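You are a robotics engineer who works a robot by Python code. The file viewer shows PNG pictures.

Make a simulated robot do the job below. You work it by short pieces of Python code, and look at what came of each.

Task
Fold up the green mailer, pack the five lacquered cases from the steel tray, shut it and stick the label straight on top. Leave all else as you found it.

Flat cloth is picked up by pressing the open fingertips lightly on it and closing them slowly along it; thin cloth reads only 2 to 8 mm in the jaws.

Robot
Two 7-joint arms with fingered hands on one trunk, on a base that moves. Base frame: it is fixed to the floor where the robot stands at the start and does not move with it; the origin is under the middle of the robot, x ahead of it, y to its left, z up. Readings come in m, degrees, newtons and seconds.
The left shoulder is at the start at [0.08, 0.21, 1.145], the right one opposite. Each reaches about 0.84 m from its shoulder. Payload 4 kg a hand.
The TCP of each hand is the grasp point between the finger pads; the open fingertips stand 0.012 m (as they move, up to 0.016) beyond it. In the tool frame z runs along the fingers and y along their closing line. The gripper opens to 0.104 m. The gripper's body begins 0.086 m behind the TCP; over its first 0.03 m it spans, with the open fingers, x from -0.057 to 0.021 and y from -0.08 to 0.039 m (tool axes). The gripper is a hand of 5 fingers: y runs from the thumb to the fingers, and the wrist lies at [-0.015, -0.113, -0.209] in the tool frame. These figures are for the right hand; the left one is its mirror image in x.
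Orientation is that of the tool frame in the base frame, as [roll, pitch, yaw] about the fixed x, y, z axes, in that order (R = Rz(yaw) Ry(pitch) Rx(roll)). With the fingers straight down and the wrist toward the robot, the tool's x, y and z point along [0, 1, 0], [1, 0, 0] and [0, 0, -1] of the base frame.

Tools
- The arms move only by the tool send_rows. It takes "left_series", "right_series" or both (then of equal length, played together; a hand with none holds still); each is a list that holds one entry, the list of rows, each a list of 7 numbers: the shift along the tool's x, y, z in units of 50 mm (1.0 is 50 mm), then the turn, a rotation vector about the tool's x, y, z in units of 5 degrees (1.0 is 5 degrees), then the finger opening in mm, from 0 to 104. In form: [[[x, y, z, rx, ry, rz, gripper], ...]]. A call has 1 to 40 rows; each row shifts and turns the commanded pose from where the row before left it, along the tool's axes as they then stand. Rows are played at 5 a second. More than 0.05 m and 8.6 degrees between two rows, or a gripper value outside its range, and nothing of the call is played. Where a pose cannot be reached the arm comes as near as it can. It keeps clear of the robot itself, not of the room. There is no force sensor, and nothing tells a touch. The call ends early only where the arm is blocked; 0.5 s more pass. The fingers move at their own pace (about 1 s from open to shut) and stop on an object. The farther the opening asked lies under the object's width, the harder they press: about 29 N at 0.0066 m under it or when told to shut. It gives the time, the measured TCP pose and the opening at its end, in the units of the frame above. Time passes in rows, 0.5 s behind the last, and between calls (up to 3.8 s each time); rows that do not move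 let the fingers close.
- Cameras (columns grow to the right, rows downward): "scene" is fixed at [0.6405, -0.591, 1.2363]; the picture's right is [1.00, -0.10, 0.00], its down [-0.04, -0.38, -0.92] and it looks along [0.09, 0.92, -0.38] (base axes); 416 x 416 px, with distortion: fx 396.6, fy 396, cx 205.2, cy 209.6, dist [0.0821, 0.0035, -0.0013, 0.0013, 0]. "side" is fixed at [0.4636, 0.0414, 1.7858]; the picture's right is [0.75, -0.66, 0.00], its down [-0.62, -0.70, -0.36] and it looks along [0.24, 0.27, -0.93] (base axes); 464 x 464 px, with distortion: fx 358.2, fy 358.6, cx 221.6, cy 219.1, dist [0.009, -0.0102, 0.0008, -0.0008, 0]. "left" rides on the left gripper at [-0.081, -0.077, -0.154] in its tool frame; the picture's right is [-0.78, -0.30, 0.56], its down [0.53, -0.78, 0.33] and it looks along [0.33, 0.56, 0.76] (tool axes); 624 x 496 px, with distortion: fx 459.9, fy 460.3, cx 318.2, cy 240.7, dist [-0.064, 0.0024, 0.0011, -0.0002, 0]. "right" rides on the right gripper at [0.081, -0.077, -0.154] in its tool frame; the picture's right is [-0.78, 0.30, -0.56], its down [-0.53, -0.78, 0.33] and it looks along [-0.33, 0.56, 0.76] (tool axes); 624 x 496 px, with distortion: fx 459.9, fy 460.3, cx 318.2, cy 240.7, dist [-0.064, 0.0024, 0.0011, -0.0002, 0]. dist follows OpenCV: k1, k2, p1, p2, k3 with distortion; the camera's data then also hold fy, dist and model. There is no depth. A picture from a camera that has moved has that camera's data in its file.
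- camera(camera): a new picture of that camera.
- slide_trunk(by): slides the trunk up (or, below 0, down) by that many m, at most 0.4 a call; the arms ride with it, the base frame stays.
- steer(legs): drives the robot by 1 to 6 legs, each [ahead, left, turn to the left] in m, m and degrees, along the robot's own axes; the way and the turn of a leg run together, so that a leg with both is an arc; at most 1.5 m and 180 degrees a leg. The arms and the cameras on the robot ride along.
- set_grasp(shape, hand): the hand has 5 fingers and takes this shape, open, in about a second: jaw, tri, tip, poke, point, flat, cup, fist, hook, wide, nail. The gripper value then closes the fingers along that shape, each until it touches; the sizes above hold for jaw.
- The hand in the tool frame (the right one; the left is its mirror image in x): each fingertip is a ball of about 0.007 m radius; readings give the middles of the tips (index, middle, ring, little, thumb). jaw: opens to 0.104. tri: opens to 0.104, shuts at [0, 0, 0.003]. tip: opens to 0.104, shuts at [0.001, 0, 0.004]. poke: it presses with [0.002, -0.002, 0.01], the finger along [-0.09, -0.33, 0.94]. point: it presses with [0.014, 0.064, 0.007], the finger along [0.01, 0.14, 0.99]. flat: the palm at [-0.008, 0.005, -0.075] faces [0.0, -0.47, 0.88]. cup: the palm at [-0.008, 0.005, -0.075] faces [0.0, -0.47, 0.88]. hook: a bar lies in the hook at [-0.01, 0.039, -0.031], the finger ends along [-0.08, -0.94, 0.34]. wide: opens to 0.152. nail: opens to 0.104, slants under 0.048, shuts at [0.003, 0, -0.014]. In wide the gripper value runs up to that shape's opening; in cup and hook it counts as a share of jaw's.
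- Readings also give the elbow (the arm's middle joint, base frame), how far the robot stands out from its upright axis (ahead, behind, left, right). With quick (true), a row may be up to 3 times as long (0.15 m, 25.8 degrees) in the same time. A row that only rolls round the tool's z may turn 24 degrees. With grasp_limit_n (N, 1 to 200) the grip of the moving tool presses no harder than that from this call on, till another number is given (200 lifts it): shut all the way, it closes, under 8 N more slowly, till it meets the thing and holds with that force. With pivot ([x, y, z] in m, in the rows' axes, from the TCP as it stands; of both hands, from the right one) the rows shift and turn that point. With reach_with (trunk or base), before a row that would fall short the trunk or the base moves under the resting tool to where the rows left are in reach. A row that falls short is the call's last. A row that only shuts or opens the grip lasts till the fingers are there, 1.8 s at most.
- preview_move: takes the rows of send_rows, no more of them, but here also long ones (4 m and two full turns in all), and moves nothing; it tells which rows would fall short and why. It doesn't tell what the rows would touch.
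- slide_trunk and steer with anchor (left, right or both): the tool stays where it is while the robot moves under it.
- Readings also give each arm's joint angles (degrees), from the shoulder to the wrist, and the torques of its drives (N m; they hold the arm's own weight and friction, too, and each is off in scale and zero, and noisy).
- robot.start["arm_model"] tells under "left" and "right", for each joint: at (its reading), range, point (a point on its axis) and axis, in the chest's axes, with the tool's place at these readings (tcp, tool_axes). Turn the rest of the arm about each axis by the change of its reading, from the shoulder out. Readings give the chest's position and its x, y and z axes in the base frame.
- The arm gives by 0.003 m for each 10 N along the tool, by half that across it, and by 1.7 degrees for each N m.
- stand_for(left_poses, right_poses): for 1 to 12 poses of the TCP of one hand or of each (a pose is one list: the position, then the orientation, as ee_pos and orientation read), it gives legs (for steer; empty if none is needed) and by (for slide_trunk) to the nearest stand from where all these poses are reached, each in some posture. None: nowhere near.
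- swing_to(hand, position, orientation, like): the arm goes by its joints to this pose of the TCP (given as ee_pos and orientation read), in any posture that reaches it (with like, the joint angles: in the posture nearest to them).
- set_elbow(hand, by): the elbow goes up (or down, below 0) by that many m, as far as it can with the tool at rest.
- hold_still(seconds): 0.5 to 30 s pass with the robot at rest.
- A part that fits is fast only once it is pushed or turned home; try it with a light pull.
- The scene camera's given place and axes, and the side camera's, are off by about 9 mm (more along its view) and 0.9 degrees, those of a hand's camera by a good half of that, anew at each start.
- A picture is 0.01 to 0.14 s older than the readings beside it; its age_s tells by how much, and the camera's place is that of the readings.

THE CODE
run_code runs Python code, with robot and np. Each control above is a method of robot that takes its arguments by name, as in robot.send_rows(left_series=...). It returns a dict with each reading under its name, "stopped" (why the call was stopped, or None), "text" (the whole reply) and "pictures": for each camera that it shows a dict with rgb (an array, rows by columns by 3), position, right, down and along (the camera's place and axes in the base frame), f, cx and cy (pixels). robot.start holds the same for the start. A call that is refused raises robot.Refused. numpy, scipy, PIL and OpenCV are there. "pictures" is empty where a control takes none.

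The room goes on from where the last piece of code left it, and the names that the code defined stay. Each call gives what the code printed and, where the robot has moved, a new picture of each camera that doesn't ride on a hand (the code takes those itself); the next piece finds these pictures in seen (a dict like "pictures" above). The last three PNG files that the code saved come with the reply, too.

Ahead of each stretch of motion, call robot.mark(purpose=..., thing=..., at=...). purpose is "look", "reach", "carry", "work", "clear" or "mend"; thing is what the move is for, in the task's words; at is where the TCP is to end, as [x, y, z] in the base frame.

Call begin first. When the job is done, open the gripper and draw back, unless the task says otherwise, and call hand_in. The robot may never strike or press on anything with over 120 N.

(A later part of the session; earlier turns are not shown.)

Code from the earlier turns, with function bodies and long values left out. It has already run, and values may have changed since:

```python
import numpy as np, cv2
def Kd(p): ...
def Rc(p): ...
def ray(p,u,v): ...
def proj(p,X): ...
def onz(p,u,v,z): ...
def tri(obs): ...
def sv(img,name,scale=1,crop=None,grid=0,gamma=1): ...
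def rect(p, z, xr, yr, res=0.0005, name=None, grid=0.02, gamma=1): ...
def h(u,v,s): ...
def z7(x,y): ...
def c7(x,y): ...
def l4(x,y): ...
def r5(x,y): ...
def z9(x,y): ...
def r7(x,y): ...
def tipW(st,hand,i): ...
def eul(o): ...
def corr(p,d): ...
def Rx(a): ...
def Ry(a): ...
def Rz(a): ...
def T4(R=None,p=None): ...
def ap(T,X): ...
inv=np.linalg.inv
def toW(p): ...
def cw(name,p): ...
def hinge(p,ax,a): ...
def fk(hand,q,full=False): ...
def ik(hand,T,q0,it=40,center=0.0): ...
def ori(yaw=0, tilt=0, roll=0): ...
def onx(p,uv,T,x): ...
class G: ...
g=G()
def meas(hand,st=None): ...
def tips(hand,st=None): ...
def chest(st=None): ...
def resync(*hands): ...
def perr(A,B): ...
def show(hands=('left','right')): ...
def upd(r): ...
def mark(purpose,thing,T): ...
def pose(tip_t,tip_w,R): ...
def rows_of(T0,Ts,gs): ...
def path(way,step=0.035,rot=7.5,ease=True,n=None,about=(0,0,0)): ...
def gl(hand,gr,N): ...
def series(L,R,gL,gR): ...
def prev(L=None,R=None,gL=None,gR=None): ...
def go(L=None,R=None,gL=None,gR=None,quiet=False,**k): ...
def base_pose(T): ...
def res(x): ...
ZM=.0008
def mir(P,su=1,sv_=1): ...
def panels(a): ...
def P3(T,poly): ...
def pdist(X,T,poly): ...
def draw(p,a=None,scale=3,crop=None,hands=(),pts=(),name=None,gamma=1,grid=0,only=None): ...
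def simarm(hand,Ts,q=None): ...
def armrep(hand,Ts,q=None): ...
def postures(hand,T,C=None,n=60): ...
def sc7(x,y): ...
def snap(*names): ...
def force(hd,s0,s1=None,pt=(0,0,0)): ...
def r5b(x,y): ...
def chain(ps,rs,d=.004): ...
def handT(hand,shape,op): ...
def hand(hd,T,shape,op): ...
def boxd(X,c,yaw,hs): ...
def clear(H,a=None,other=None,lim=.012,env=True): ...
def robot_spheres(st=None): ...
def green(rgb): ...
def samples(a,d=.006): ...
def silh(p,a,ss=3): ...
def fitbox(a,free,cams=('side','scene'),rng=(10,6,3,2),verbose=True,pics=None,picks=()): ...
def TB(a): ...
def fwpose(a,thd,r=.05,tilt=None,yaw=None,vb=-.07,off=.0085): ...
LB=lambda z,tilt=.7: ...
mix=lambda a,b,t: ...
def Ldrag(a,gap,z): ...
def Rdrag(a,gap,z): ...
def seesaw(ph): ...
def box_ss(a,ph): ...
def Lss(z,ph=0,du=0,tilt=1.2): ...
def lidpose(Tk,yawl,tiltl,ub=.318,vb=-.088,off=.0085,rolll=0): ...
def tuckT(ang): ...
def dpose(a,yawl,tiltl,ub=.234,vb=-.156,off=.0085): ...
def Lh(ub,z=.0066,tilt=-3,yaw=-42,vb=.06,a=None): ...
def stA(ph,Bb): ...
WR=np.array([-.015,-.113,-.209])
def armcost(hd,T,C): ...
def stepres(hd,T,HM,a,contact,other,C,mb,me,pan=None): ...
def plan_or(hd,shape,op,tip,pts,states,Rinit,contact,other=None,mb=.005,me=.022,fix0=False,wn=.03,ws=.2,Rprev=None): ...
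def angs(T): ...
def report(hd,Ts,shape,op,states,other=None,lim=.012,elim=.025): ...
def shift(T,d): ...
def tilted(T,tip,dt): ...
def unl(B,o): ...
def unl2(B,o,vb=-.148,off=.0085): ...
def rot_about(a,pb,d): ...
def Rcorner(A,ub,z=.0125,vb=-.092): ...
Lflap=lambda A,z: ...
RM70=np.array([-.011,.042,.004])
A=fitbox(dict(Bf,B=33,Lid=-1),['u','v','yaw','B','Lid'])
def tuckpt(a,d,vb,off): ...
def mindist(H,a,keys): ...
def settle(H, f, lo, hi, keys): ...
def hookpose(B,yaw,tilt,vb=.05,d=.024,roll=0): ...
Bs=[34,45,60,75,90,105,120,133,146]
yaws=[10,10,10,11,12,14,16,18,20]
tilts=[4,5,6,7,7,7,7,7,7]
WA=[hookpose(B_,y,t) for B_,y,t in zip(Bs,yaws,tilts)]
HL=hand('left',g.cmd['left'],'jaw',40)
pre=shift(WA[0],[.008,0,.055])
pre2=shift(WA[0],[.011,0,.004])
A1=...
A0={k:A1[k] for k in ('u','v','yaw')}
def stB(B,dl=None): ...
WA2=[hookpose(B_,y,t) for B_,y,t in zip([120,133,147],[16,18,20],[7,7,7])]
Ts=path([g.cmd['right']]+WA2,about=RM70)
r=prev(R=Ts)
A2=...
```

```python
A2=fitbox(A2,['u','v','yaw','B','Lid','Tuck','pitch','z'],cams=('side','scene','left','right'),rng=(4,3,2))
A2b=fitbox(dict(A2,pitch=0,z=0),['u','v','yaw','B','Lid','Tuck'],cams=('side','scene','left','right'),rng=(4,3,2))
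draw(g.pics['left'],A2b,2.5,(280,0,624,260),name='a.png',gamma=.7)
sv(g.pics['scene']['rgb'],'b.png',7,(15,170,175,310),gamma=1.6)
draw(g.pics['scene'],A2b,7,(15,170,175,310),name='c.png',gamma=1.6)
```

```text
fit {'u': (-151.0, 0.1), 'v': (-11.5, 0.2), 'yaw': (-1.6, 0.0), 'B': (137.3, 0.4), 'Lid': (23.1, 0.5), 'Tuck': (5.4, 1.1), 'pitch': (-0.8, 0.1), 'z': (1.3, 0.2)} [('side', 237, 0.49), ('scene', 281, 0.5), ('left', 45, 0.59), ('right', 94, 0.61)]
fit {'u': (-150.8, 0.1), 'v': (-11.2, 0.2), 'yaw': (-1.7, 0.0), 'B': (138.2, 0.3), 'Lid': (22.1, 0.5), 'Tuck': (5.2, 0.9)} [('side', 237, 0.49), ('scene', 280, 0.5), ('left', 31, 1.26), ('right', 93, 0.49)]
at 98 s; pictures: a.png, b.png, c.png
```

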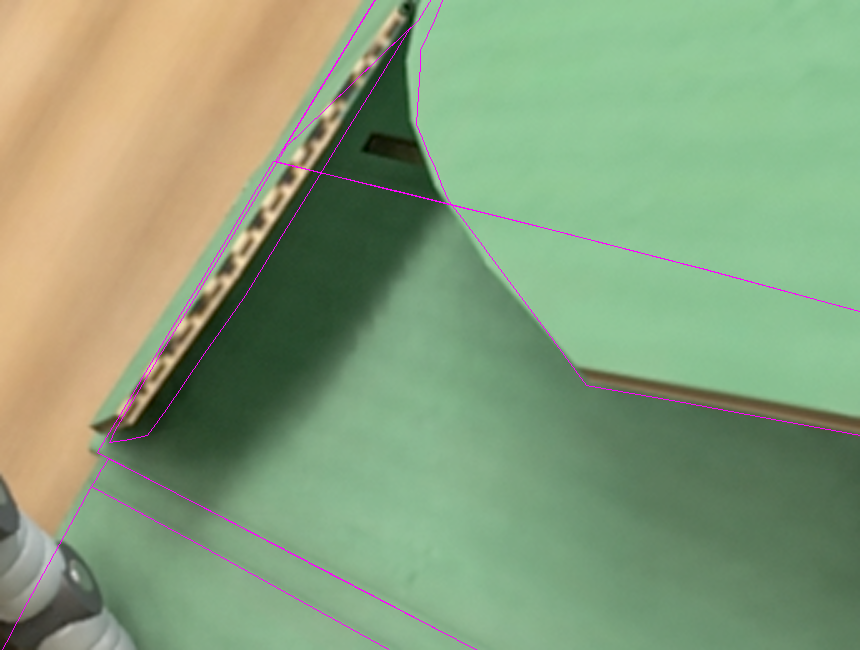

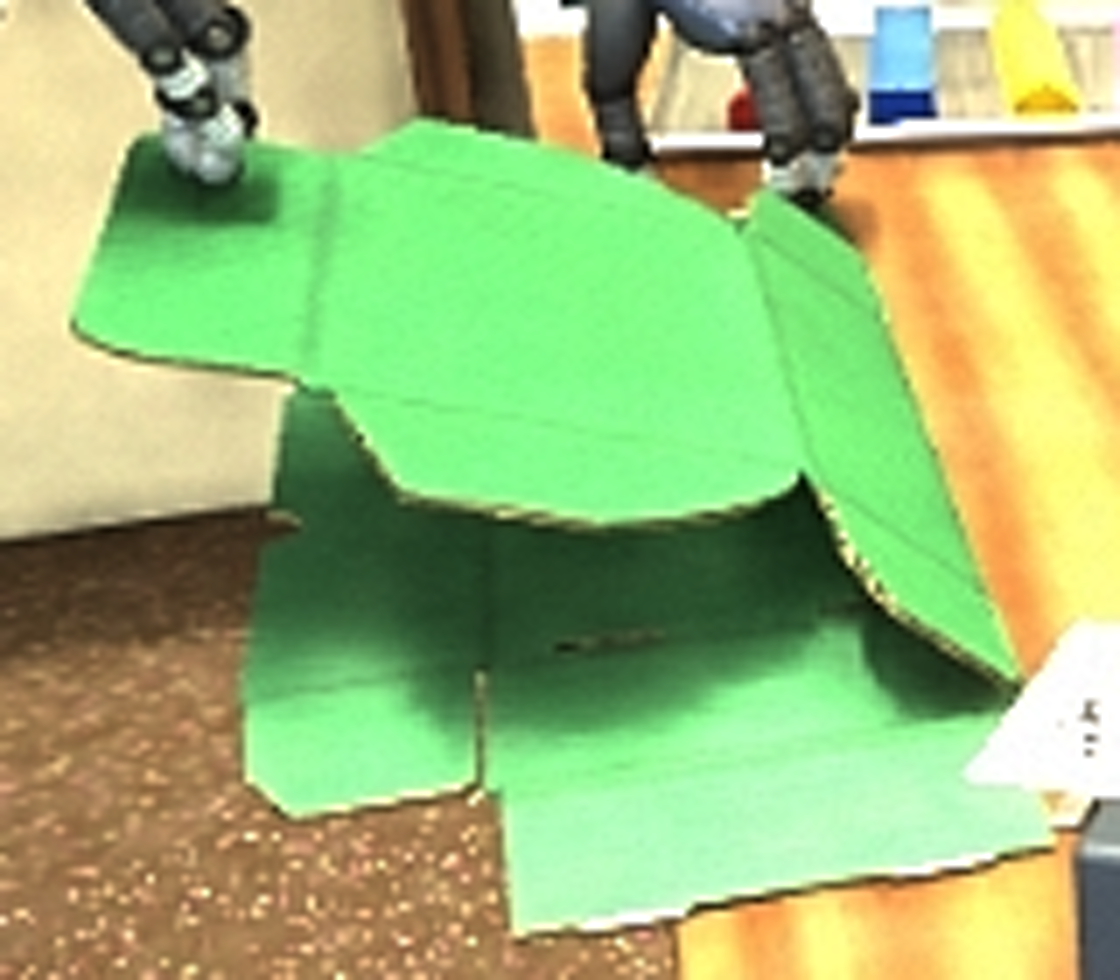

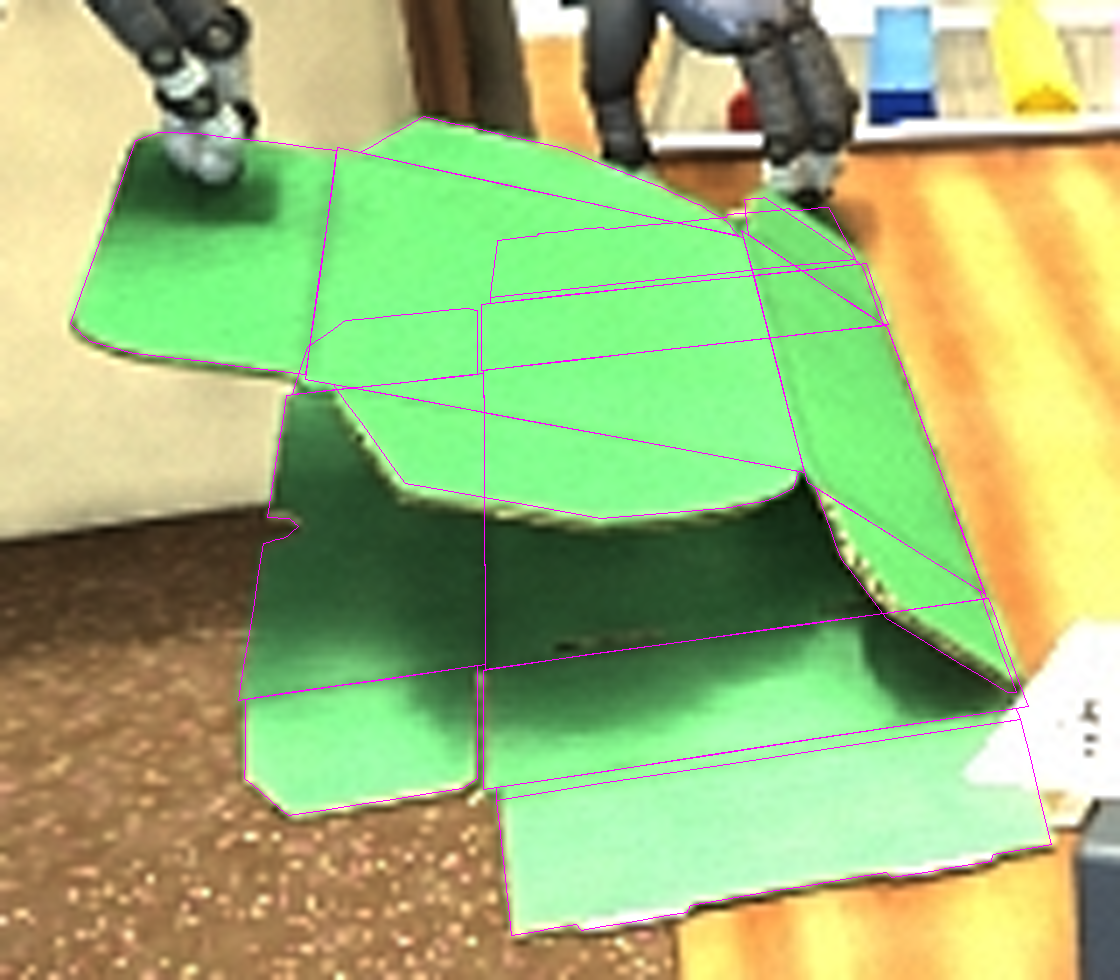

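```python
A0={k:A2b[k] for k in ('u','v','yaw')}
WB=[hookpose(B_,y,t) for B_,y,t in zip([133,120,105,90,78,66],[18,16,14,12,11,10],[7,7,7,7,7,7])]
Ts=path([g.cmd['right']]+WB,about=RM70)
print(len(Ts))
r=prev(R=Ts)
if 'short' not in r['text']:
    mark('work','back wall of the green mailer',Ts[-1])
    go(R=Ts); snap('side','scene','left','right')
    sv(g.pics['scene']['rgb'],'b.png',3,(20,20,340,330))
    sv(np.hstack([g.pics['left']['rgb'],g.pics['right']['rgb']]),'c.png')
```

```text
14
preview: every row is in reach
right fingertips at the last pose, as now bent (base frame): [[0.665, 0.404, 1.054], [0.672, 0.389, 1.055], [0.677, 0.373, 1.058], [0.684, 0.359, 1.071], [0.59, 0.365, 1.045]]
t 101.3 stopped None chest [-0.56   0.003  0.393]
right tcp [-0.0062  0.0384  0.2333] err [1.2 1.2 1.8] [-0.3 -0.2  0.2] gap 0.0686 q [-57.4, 57.4, 38.4, 89.3, -38.3, -86.9, -6.2] elbow [-0.362  0.003  0.219]
   tips [[0.0338, 0.052, 0.2349], [0.0384, 0.035, 0.2357], [0.0396, 0.0194, 0.239], [0.0422, 0.003, 0.2512], [-0.0478, 0.0311, 0.2251]]
   tool tips [[0.0063, 0.0416, 0.0036], [-0.0112, 0.0432, 0.0031], [-0.0268, 0.0421, -0.0003], [-0.0435, 0.0433, -0.0123], [0.0002, -0.0429, 0.0028]] tau [0.1, 13.68, -3.56, 4.05, 0.12, 1.12, -0.16]
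at 101 s; pictures: scene, side, b.png, c.png
```

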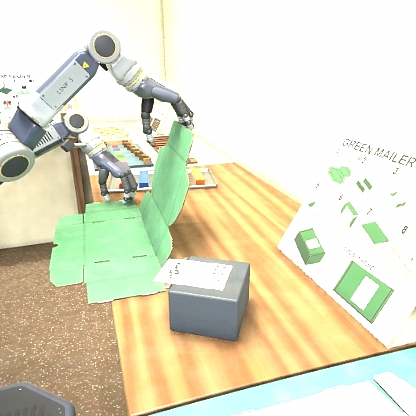

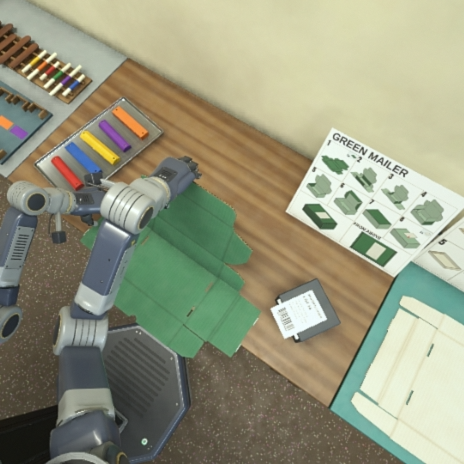

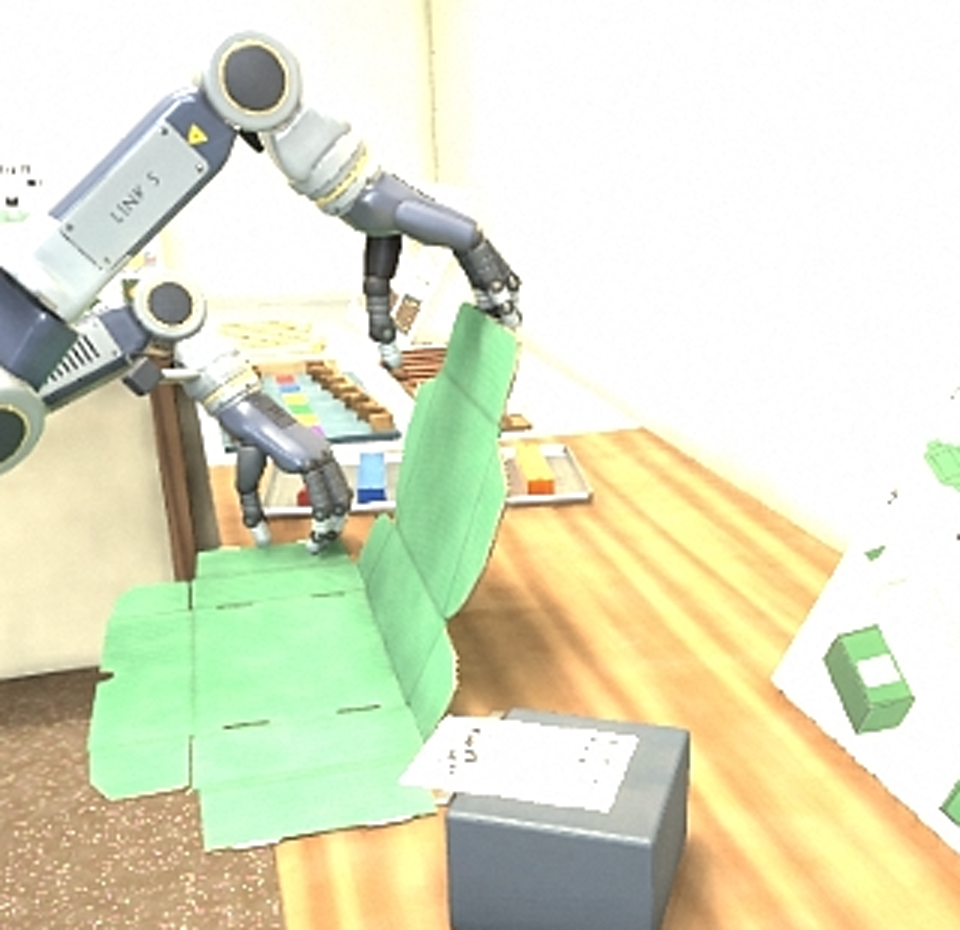

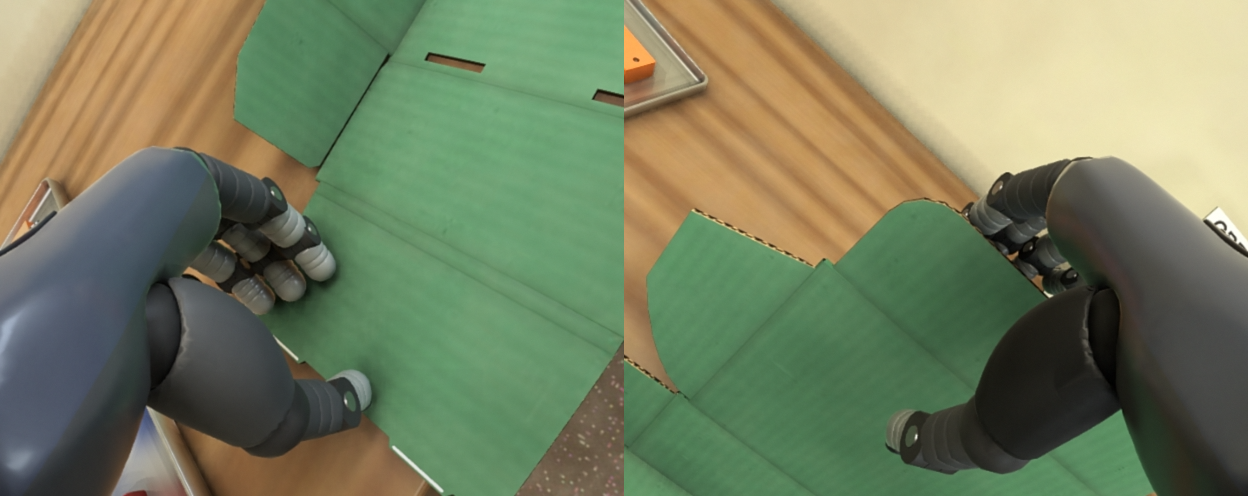

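```python
A3=fitbox(stB(62,9),['u','v','yaw','B','Lid','Tuck'],cams=('side','scene','left','right'))
HR=hand('right',meas('right'),'jaw',70); print(clear(HR,A3,lim=.03,env=False))
draw(g.pics['scene'],A3,5,(100,80,240,290),name='a.png',hands=[])
draw(g.pics['right'],A3,3,(240,150,520,400),name='b.png',gamma=.7)
sv(g.pics['right']['rgb'],'c.png',5,(310,170,480,320),gamma=.7)
```

```text
fit {'u': (-151.3, 0.1), 'v': (-11.5, 0.2), 'yaw': (-1.7, 0.0), 'B': (63.3, 0.3), 'Lid': (8.4, 0.4), 'Tuck': (-0.2, 0.6)} [('side', 143, 0.53), ('scene', 258, 0.54), ('left', 25, 0.76), ('right', 46, 0.89)]
{'Tuck': ('i2', 4.5)}
at 101 s; pictures: a.png, b.png, c.png
```

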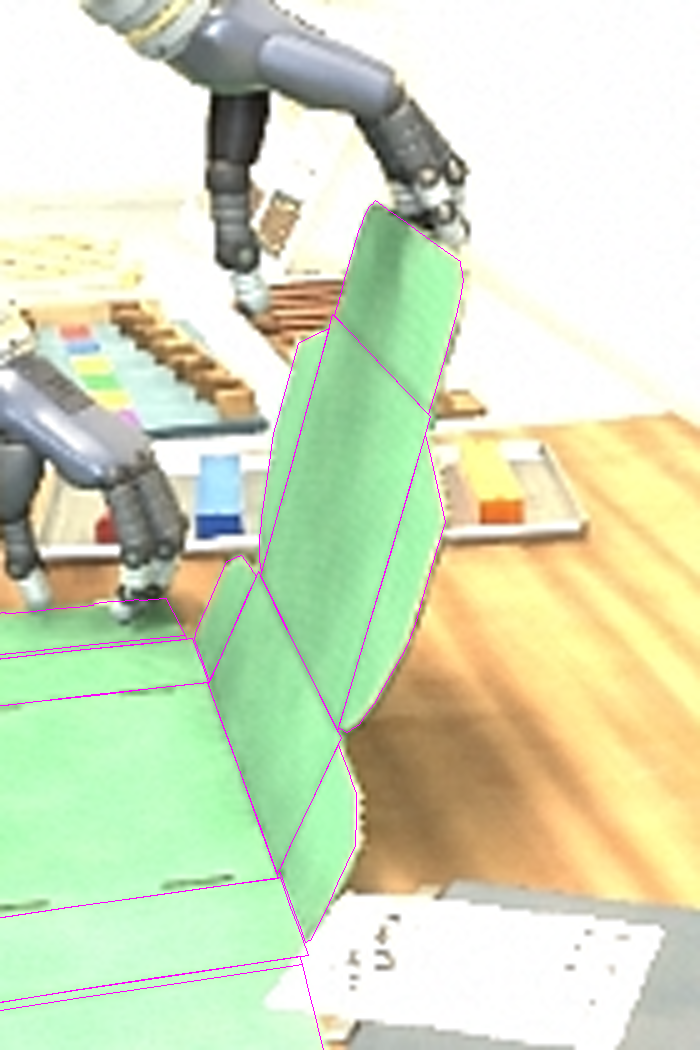

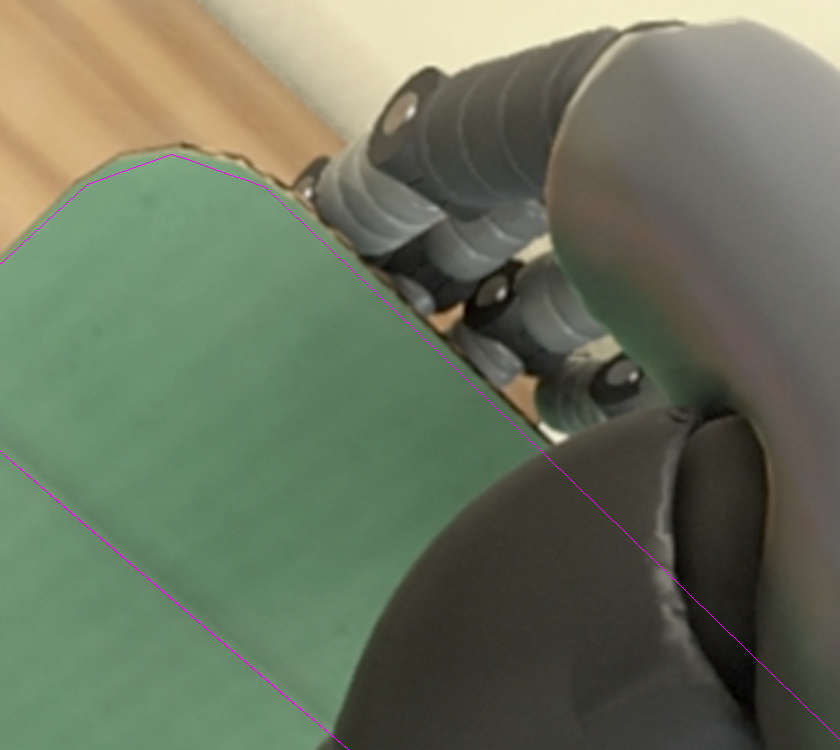

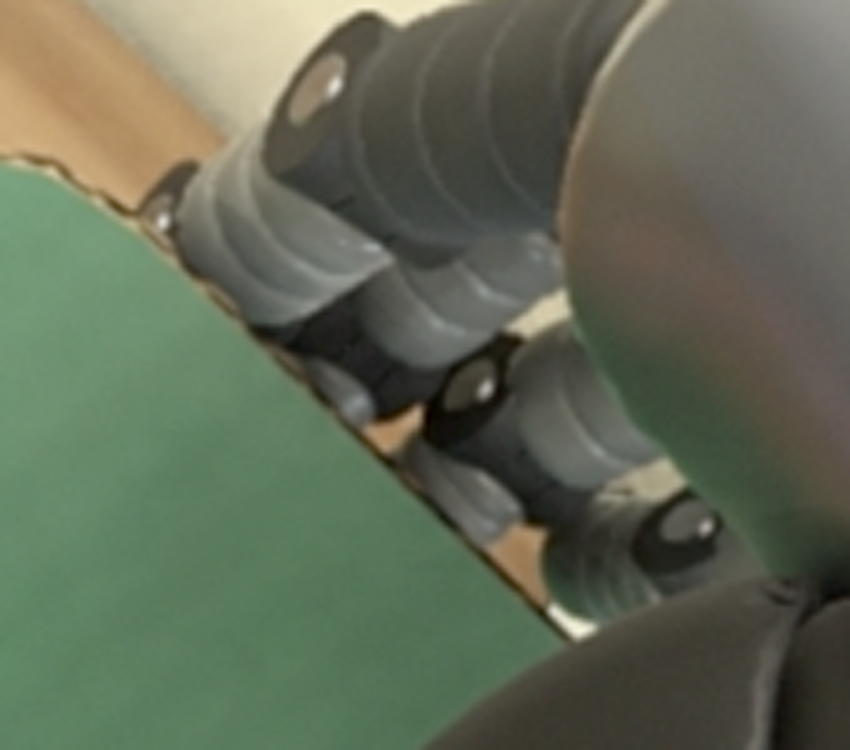

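```python
A0={k:A3[k] for k in ('u','v','yaw')}
def stB(B,dl=None):
    if dl is None: dl=np.interp(B,[60,80,105,125,132,138],[8,11,16,20,21.5,22])
    return dict(A0,B=B,Lid=dl,Tuck=max(0,dl-8)*.25)
def RM(op): return np.array([-.011,.007+op/2,.004])
def presspose(a,x,vb,yaw,tilt,op,roll=0,keys=('Lid','Tuck','B')):
    pn=panels(a); Tl=pn['Lid'][0]; n=-Tl[:3,2]; p=ap(Tl,[.144+x,vb,ZM-.008])
    T=pose(RM(op),p,ori(yaw,tilt,roll)); H0=handT('right','jaw',op)
    for s in np.arange(.04,-.02,-.0003):
        X=ap(shift(T,n*s),H0[0])
        if min((pdist(X,*pn[k])-H0[1]).min() for k in keys)<0: break
    return shift(T,n*s)
for yaw,tilt in [(35,-8),(45,-8),(55,-5),(45,-15),(30,-15),(60,0)]:
    Bs=[78,90,105,120,132]; ys=np.interp(Bs,[66,132],[10,yaw]); ts=np.interp(Bs,[66,100,132],[7,6,tilt])
    W1=[hookpose(b,y,t,d=np.interp(b,[90,132],[.024,.027])) for b,y,t in zip(Bs,ys,ts)]
    tipw=ap(W1[-1],RM(70)); a=stB(132)
    cl=[clear(hand('right',pose(RM(op),tipw,W1[-1][:3,:3]),'jaw',op),a,lim=.03,env=False) for op in (70,50,35,20,5)]
    th=[]
    for op in (70,55,45,35,25,15,5):
        H=hand('right',pose(RM(op),tipw,W1[-1][:3,:3]),'jaw',op); k=H[2]=='t3'; tt=H[0][k][-1]; loc=ap(inv(panels(a)['Tuck'][0]),tt)
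        th.append((op,round((loc[0]-.351)*1e3),round((ZM-loc[2])*1e3-8.2)))
    print(yaw,tilt,'thumb (op, beyond edge, above face)',th)
    Ts=path([g.cmd['right']]+W1,about=RM70); prev(R=Ts)
```

```text
35 -8 thumb (op, beyond edge, above face) [(70, 46, -14), (55, -5848, 1367), (45, -9777, 2287), (35, -13706, 3208), (25, -17635, 4128), (15, -21564, 5048), (5, -25492, 5969)]
preview: every row is in reach
right fingertips at the last pose, as now bent (base frame): [[0.351, 0.336, 0.962], [0.364, 0.326, 0.963], [0.375, 0.315, 0.966], [0.39, 0.307, 0.978], [0.299, 0.27, 0.974]]
45 -8 thumb (op, beyond edge, above face) [(70, 38, -10), (55, -5063, 1033), (45, -8463, 1727), (35, -11864, 2422), (25, -15265, 3117), (15, -18665, 3812), (5, -22066, 4506)]
preview: every row is in reach
right fingertips at the last pose, as now bent (base frame): [[0.349, 0.334, 0.963], [0.364, 0.326, 0.964], [0.377, 0.317, 0.967], [0.393, 0.312, 0.98], [0.31, 0.26, 0.976]]
55 -5 thumb (op, beyond edge, above face) [(70, 27, -9), (55, -4008, 1002), (45, -6698, 1677), (35, -9388, 2351), (25, -12078, 3025), (15, -14768, 3700), (5, -17458, 4374)]
preview: every row is in reach
right fingertips at the last pose, as now bent (base frame): [[0.348, 0.332, 0.963], [0.364, 0.326, 0.964], [0.379, 0.32, 0.967], [0.395, 0.317, 0.98], [0.322, 0.251, 0.972]]
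45 -15 thumb (op, beyond edge, above face) [(70, 41, 0), (55, -5298, 167), (45, -8857, 278), (35, -12416, 390), (25, -15975, 501), (15, -19533, 612), (5, -23092, 723)]
preview: every row is in reach
right fingertips at the last pose, as now bent (base frame): [[0.349, 0.334, 0.963], [0.364, 0.326, 0.963], [0.377, 0.318, 0.967], [0.394, 0.314, 0.979], [0.311, 0.261, 0.986]]
30 -15 thumb (op, beyond edge, above face) [(70, 51, -6), (55, -6387, 631), (45, -10680, 1055), (35, -14972, 1480), (25, -19264, 1904), (15, -23556, 2328), (5, -27848, 2753)]
preview: every row is in reach
right fingertips at the last pose, as now bent (base frame): [[0.351, 0.337, 0.961], [0.364, 0.326, 0.962], [0.374, 0.314, 0.965], [0.389, 0.306, 0.977], [0.295, 0.277, 0.984]]
60 0 thumb (op, beyond edge, above face) [(70, 19, -13), (55, -3256, 1385), (45, -5439, 2318), (35, -7623, 3250), (25, -9806, 4182), (15, -11990, 5115), (5, -14173, 6047)]
preview: every row is in reach
right fingertips at the last pose, as now bent (base frame): [[0.348, 0.33, 0.964], [0.364, 0.326, 0.965], [0.379, 0.321, 0.968], [0.395, 0.318, 0.981], [0.329, 0.247, 0.965]]
at 101 s; pictures: scene, side
```

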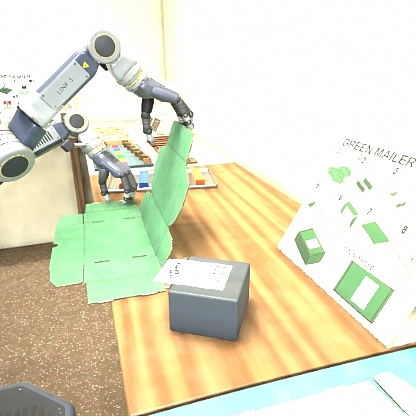

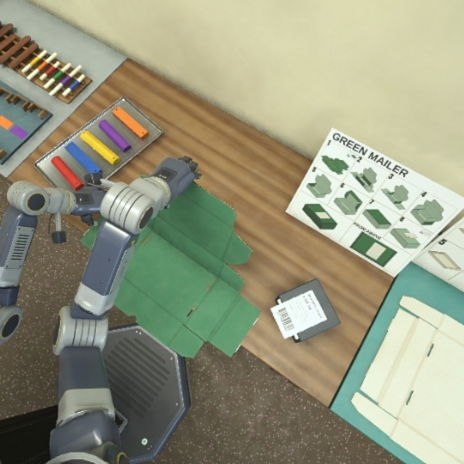

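```python
def RM(op): return np.array([-.011,.007+op/2000,.004])
SL=[(132,.145,20.5),(138,.105,20),(148,.07,20),(158,.045,19),(166,.02,15)]
def mkA(yaw,tilt,ye,te):
    Bs=[78,90,105,120,132]; ys=np.interp(Bs,[66,132],[10,yaw]); ts=np.interp(Bs,[66,90,132],[7,5,tilt])
    W1=[hookpose(b,y,t,d=np.interp(b,[90,132],[.024,.027])) for b,y,t in zip(Bs,ys,ts)]
    S1=[stB(b) for b in Bs]
    W2=[presspose(stB(b,dl),x,.05,y,t,70) for (b,x,dl),y,t in zip(SL,np.linspace(yaw,ye,6)[1:],[tilt,tilt,tilt*.7+te*.3,tilt*.3+te*.7,te])]
    return W1,W2,S1+[stB(b,dl) for b,x,dl in SL]
for yaw,tilt,ye,te in [(55,-18,55,-8),(70,-15,65,-8),(80,-12,70,-8),(45,-22,45,-8)]:
    W1,W2,SS=mkA(yaw,tilt,ye,te); a=stB(132)
    H=hand('right',W1[-1],'jaw',70); tt=H[0][H[2]=='t3'][-1]; loc=ap(inv(panels(a)['Tuck'][0]),tt)
    print(yaw,tilt,'thumb beyond edge, above face',round((loc[0]-.351)*1e3),round((ZM-loc[2])*1e3-8.2))
    Ts=path([g.cmd['right']]+W1+W2,about=RM70); print(len(Ts)); r=robot.preview_move(**series(None,Ts,None,None)[0]); print(r['text'][:200]); armrep('right',Ts)
    report('right',(W1+W2)[3:],'jaw',70,SS[3:],hand('left',g.cmd['left'],'jaw',40))
```

```text
55 -18 thumb beyond edge, above face 33 9
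18
every row is in reach
right fingertips at the last pose, as now bent (base frame): [[0.462, 0.355, 0.846], [0.478, 0.349, 0.847], [0.493, 0.343, 0.85], [0.509, 0.341, 0.863], [0.436, 0.275, 0.859]]
right rows 18 maxerr 0.0022 minmargin 0.0 q end [-93.  49.  94. 108. -23. -88. -66.] elbow [-0.51  0.02  0.2 ] min elbow z 0.197
0 (47, -11, 0) {'Tuck': ('i3', -0.3)}
1 (55, -18, 0) {'Tuck': ('i3', -0.5)}
2 (55, -18, 0) {'Lid': ('m3', 5.5), 'Tuck': ('i3', -0.1)}
3 (55, -18, 0) {'Lid': ('i3', -0.1), 'Tuck': ('t3', 11.1)}
4 (55, -15, 0) {'Lid': ('i3', -0.1)}
5 (55, -11, 0) {'Lid': ('i3', -0.0)}
6 (55, -8, 0) {'B': ('r3', 4.6), 'Lid': ('m3', -0.3)}
70 -15 thumb beyond edge, above face 15 13
18
every row is in reach
right fingertips at the last pose, as now bent (base frame): [[0.461, 0.352, 0.846], [0.478, 0.349, 0.847], [0.493, 0.346, 0.85], [0.51, 0.346, 0.863], [0.449, 0.268, 0.859]]
right rows 18 maxerr 0.0 minmargin 2.3 q end [-85.  64. 102. 106. -33. -87. -91.] elbow [-0.48  0.06  0.27] min elbow z 0.22
0 (59, -9, 0) {'Tuck': ('i3', -0.1)}
1 (70, -15, 0) {'Tuck': ('i3', -0.2)}
2 (69, -15, 0) {'Lid': ('m3', 6.1), 'Tuck': ('i3', -0.2)}
3 (68, -15, 0) {'Lid': ('i3', -0.2)}
4 (67, -13, 0) {'Lid': ('i3', -0.2)}
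5 (66, -10, 0) {'Lid': ('i3', -0.1)}
6 (65, -8, 0) {'B': ('r3', 4.1), 'Lid': ('m3', -0.3)}
80 -12 thumb beyond edge, above face 1 14
18
every row is in reach
right fingertips at the last pose, as now bent (base frame): [[0.461, 0.35, 0.846], [0.478, 0.349, 0.847], [0.494, 0.347, 0.85], [0.51, 0.349, 0.862], [0.457, 0.266, 0.859]]
right rows 18 maxerr 0.0 minmargin 6.6 q end [ -82.   69.  104.  104.  -37.  -87. -100.] elbow [-0.46  0.07  0.29] min elbow z 0.22
0 (67, -7, 0) {'Tuck': ('i3', -0.3)}
1 (80, -12, 0) {'Tuck': ('i3', -0.0)}
2 (78, -12, 0) {'Lid': ('m3', 6.4), 'Tuck': ('i3', -0.2)}
3 (76, -12, 0) {'Lid': ('i3', -0.1)}
4 (74, -11, 0) {'Lid': ('i3', -0.0)}
5 (72, -9, 0) {'Lid': ('i3', -0.1)}
6 (70, -8, 0) {'B': ('r3', 4.0), 'Lid': ('m3', -0.3)}
45 -22 thumb beyond edge, above face 42 10
18
every row is in reach
right fingertips at the last pose, as now bent (base frame): [[0.463, 0.357, 0.846], [0.478, 0.349, 0.847], [0.491, 0.34, 0.85], [0.507, 0.335, 0.862], [0.424, 0.283, 0.859]]
right rows 18 maxerr 0.0021 minmargin 0.0 q end [-99.  39.  89. 110. -20. -86. -46.] elbow [-0.53 -0.02  0.16] min elbow z 0.161
0 (39, -14, 0) {'Tuck': ('i3', -0.2)}
1 (45, -22, 0) {'Tuck': ('i3', -0.3)}
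2 (45, -22, 0) {'Lid': ('m3', 4.6), 'Tuck': ('i3', -0.2)}
3 (45, -22, 0) {'Lid': ('i3', -0.0)}
4 (45, -18, 0) {'Lid': ('i3', -0.1)}
5 (45, -12, 0) {'Lid': ('i3', -0.2)}
6 (45, -8, 0) {'B': ('r3', 5.3), 'Lid': ('m3', -0.3)}
at 101 s; pictures: scene, side
```

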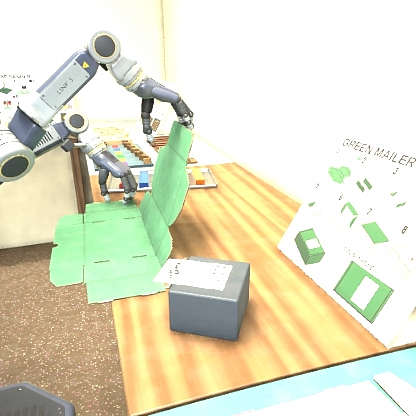

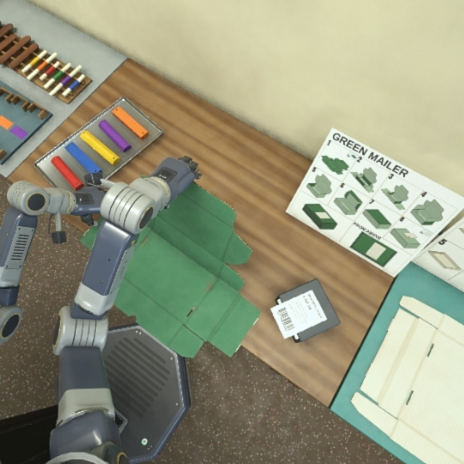

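```python
yaw,tilt,ye,te=62,-17,60,-8
Bs=[78,90,105,120,132]; ys=np.interp(Bs,[66,132],[10,yaw]); ts=np.interp(Bs,[66,90,132],[7,5,tilt])
W1=[hookpose(b,y,t,d=np.interp(b,[85,132],[.024,.034])) for b,y,t in zip(Bs,ys,ts)]
SL=[(133,.14,20.5),(139,.102,20),(148,.07,20),(158,.045,19),(165,.024,15)]
W2=[presspose(stB(b,dl),x,.05,y,t,70) for (b,x,dl),y,t in zip(SL,np.linspace(yaw,ye,6)[1:],[tilt,tilt,-15,-11,te])]
SS=[stB(b) for b in Bs]+[stB(b,dl) for b,x,dl in SL]
for T,a in zip(W1+W2,SS):
    H=hand('right',T,'jaw',70); k=np.array([n[0] in 'tpwc' for n in H[2]]); Hn=(H[0][k],H[1][k],H[2][k])
    it=H[0][H[2]=='i3'][-1]; loc=ap(inv(panels(a)['Tuck'][0]),it)
    print(a['B'],clear(Hn,a,lim=.03,env=False),'index from edge',round((.351-loc[0])*1e3))
Ts=path([g.cmd['right']]+W1+W2,about=RM70,step=.028,rot=6.5); print(len(Ts))
r=prev(R=Ts)
if 'short' not in r['text']:
    mark('work','back wall of the green mailer',Ts[-1]); s0=g.st
    go(R=Ts); snap('side','scene','left','right')
    A4=fitbox(stB(165,15),['u','v','yaw','B','Lid','Tuck'],cams=('side','scene','left','right'))
    draw(g.pics['scene'],A4,4,(0,110,240,320),name='b.png')
    sv(np.hstack([np.array(draw(g.pics[c],A4,1)) for c in ('left','right')]),'c.png')
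```

```text
78 {} index from edge 24
90 {} index from edge 23
105 {} index from edge 22
120 {'Tuck': ('t3', 16.7)} index from edge 20
132 {'Tuck': ('t3', 18.1)} index from edge 20
133 {'Tuck': ('t3', 10.8)} index from edge 54
139 {'Lid': ('t3', 14.6), 'Tuck': ('t3', 12.7)} index from edge 91
148 {'Lid': ('t3', 15.3), 'Tuck': ('t3', 25.0)} index from edge 123
158 {'Lid': ('t3', 15.0)} index from edge 147
165 {'Lid': ('t3', 12.6)} index from edge 168
21
preview: every row is in reach
right fingertips at the last pose, as now bent (base frame): [[0.458, 0.353, 0.848], [0.475, 0.349, 0.848], [0.49, 0.344, 0.852], [0.506, 0.343, 0.864], [0.439, 0.27, 0.86]]
t 106.0 stopped None chest [-0.563  0.003  0.393]
right tcp [-0.1973  0.0096  0.0432] err [-1.4  0.7  7.2] [ 1.1 -1.2  0.2] gap 0.0677 q [-91.1, 51.5, 94.8, 109.2, -22.6, -90.5, -75.0] elbow [-0.504  0.032  0.209]
   tips [[-0.1824, 0.0482, 0.0349], [-0.1682, 0.036, 0.0357], [-0.157, 0.0278, 0.0404], [-0.1375, 0.0265, 0.0509], [-0.2189, -0.0275, 0.0453]]
   tool tips [[0.0063, 0.0416, 0.0036], [-0.0121, 0.038, 0.0033], [-0.0259, 0.036, -0.0011], [-0.0435, 0.0433, -0.0123], [0.0002, -0.0429, 0.0028]] tau [2.64, 5.66, -1.02, 1.07, -0.64, 1.82, -0.26]
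fit {'u': (-127.1, 0.1), 'v': (-15.0, 0.3), 'yaw': (3.6, 0.0), 'B': (493.8, 0.6), 'Lid': (57.2, 1.0), 'Tuck': (4.7, 2.5)} [('side', 234, 0.88), ('scene', 168, 1.63), ('left', 25, 0.71), ('right', 43, 0.68)]
at 107 s; pictures: scene, side, b.png, c.png
```

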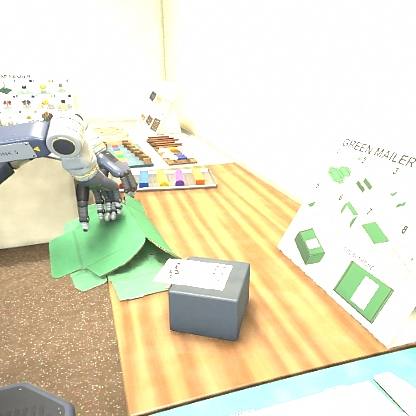

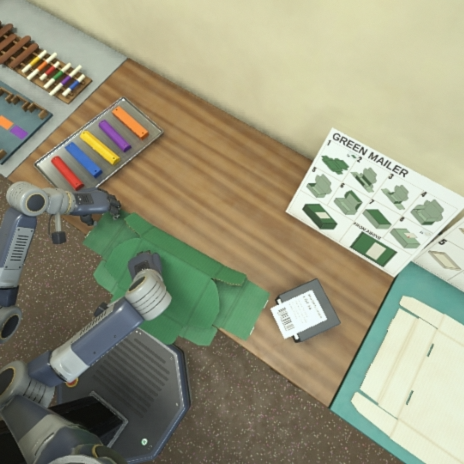

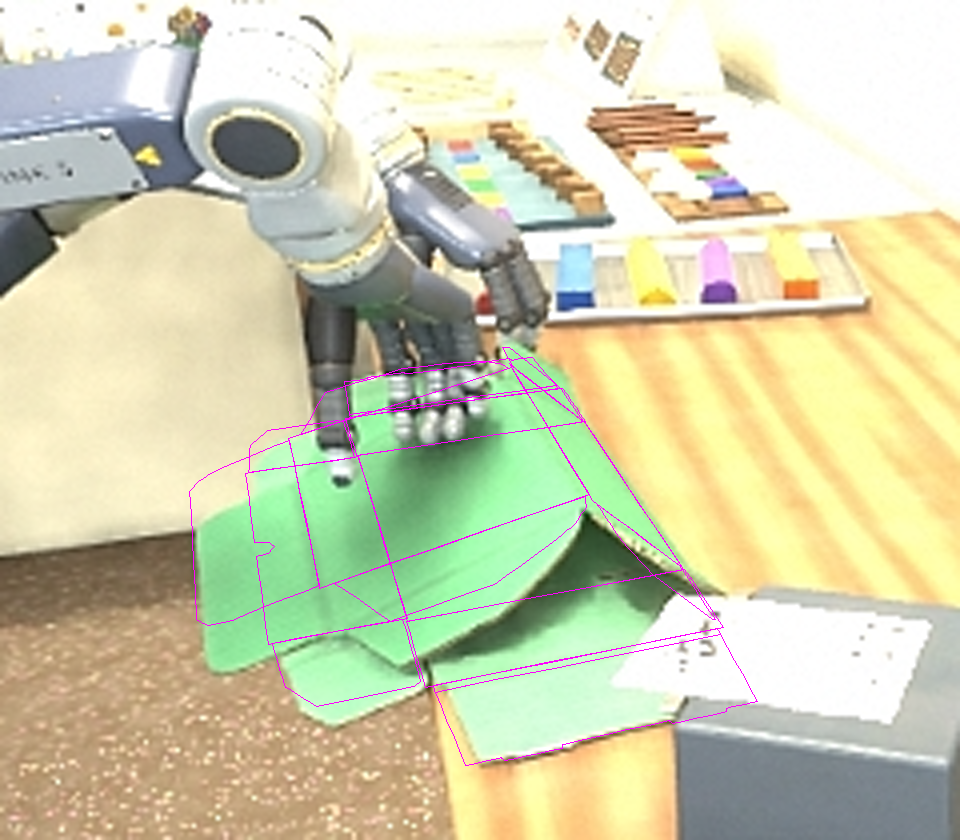

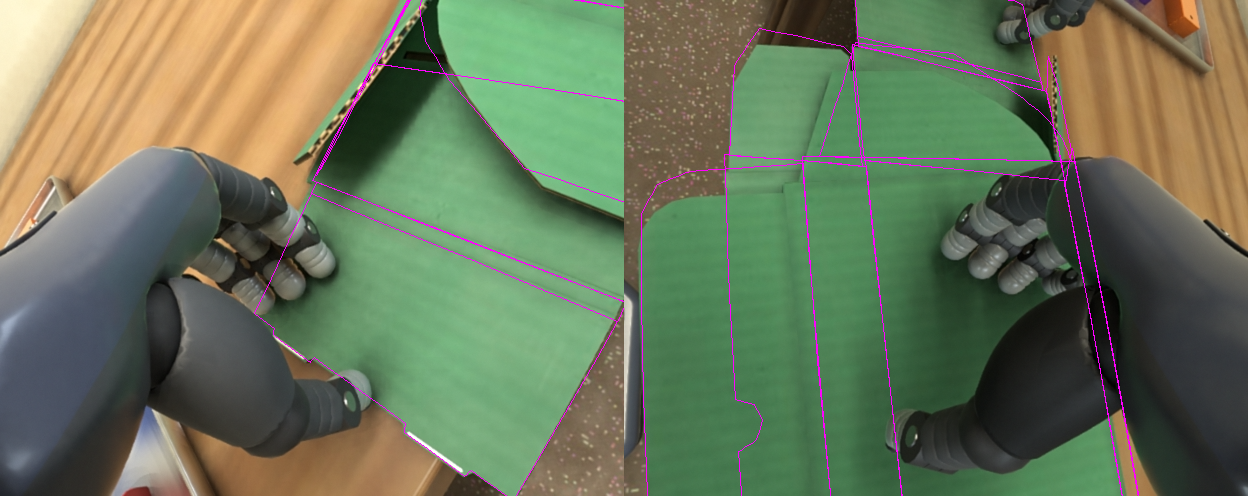

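```python
g0=dict(u=-.127,v=-.015,yaw=3.6,B=135,Lid=68,Tuck=-8,F=-12)
A4=fitbox(g0,['u','v','yaw','B','Lid','Tuck','F'],cams=('side','scene','left','right'))
A4=fitbox(A4,['u','v','yaw','B','Lid','Tuck','F','pitch','z','eBL','eBR'],cams=('side','scene','left','right'),rng=(6,4,3,2))
draw(g.pics['scene'],A4,6,(35,170,205,320),name='a.png',gamma=1.5)
draw(g.pics['side'],A4,4.5,(70,190,290,370),name='b.png')
sv(np.hstack([np.array(draw(g.pics[c],A4,1)) for c in ('left','right')]),'c.png')
print(clear(hand('right',meas('right'),'jaw',66),A4,lim=.03,env=False)); show()
print(force('right',s0))
```

```text
fit {'u': (-126.8, 0.2), 'v': (-14.9, 0.3), 'yaw': (3.9, 0.1), 'B': (142.3, 0.3), 'Lid': (58.4, 0.7), 'Tuck': (-9.2, 3.0), 'F': (-11.9, 0.6)} [('side', 231, 1.03), ('scene', 199, 1.05), ('left', 20, 1.02), ('right', 84, 0.36)]
fit {'u': (-128.9, 0.2), 'v': (-15.4, 0.3), 'yaw': (3.8, 0.0), 'B': (140.0, 0.4), 'Lid': (60.6, 0.7), 'Tuck': (-10.7, 3.7), 'F': (-11.1, 1.2), 'pitch': (-2.5, 0.3), 'z': (3.5, 0.5), 'eBL': (-7.8, 0.5), 'eBR': (181.0, 0.6)} [('side', 233, 0.49), ('scene', 206, 0.53), ('left', 34, 0.45), ('right', 75, 0.9)]
{'base': ('m3', 24.2), 'B': ('l3', 20.4), 'Lid': ('r3', -1.7)}
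t 106.0 stopped None chest [-0.563  0.003  0.393]
left tcp [-0.1282  0.2285  0.014 ] err [-0.1  1.2  6.6] [-0.4 -1.3  0. ] gap 0.0415 q [46.9, 7.3, -32.2, 106.4, 27.7, -86.0, -40.5] elbow [-0.477  0.238  0.096]
   tips [[-0.1059, 0.208, 0.0098], [-0.0985, 0.2233, 0.0104], [-0.0903, 0.2369, 0.0131], [-0.0802, 0.2494, 0.0255], [-0.1526, 0.2425, 0.0123]]
   tool tips [[-0.006, 0.0298, 0.0033], [0.011, 0.0282, 0.0028], [0.0268, 0.0281, 0.0002], [0.0428, 0.0299, -0.0122], [-0.0006, -0.0281, 0.0025]] tau [-0.92, 1.07, -0.56, 1.17, -0.41, -1.02, -0.1]
right tcp [-0.1973  0.0096  0.0432] err [-1.4  0.7  7.2] [ 1.1 -1.2  0.2] gap 0.0677 q [-91.1, 51.5, 94.8, 109.2, -22.6, -90.5, -75.0] elbow [-0.504  0.032  0.209]
   tips [[-0.1824, 0.0482, 0.0349], [-0.1682, 0.036, 0.0357], [-0.157, 0.0278, 0.0404], [-0.1375, 0.0265, 0.0509], [-0.2189, -0.0275, 0.0453]]
   tool tips [[0.0063, 0.0416, 0.0036], [-0.0121, 0.038, 0.0033], [-0.0259, 0.036, -0.0011], [-0.0435, 0.0433, -0.0123], [0.0002, -0.0429, 0.0028]] tau [2.64, 5.66, -1.02, 1.07, -0.64, 1.82, -0.26]
(array([  4.4,   0.6, -16.1]), array([ 2.54, -8.02,  2.54, -2.98, -0.76,  0.7 , -0.1 ]))
at 107 s; pictures: a.png, b.png, c.png
```

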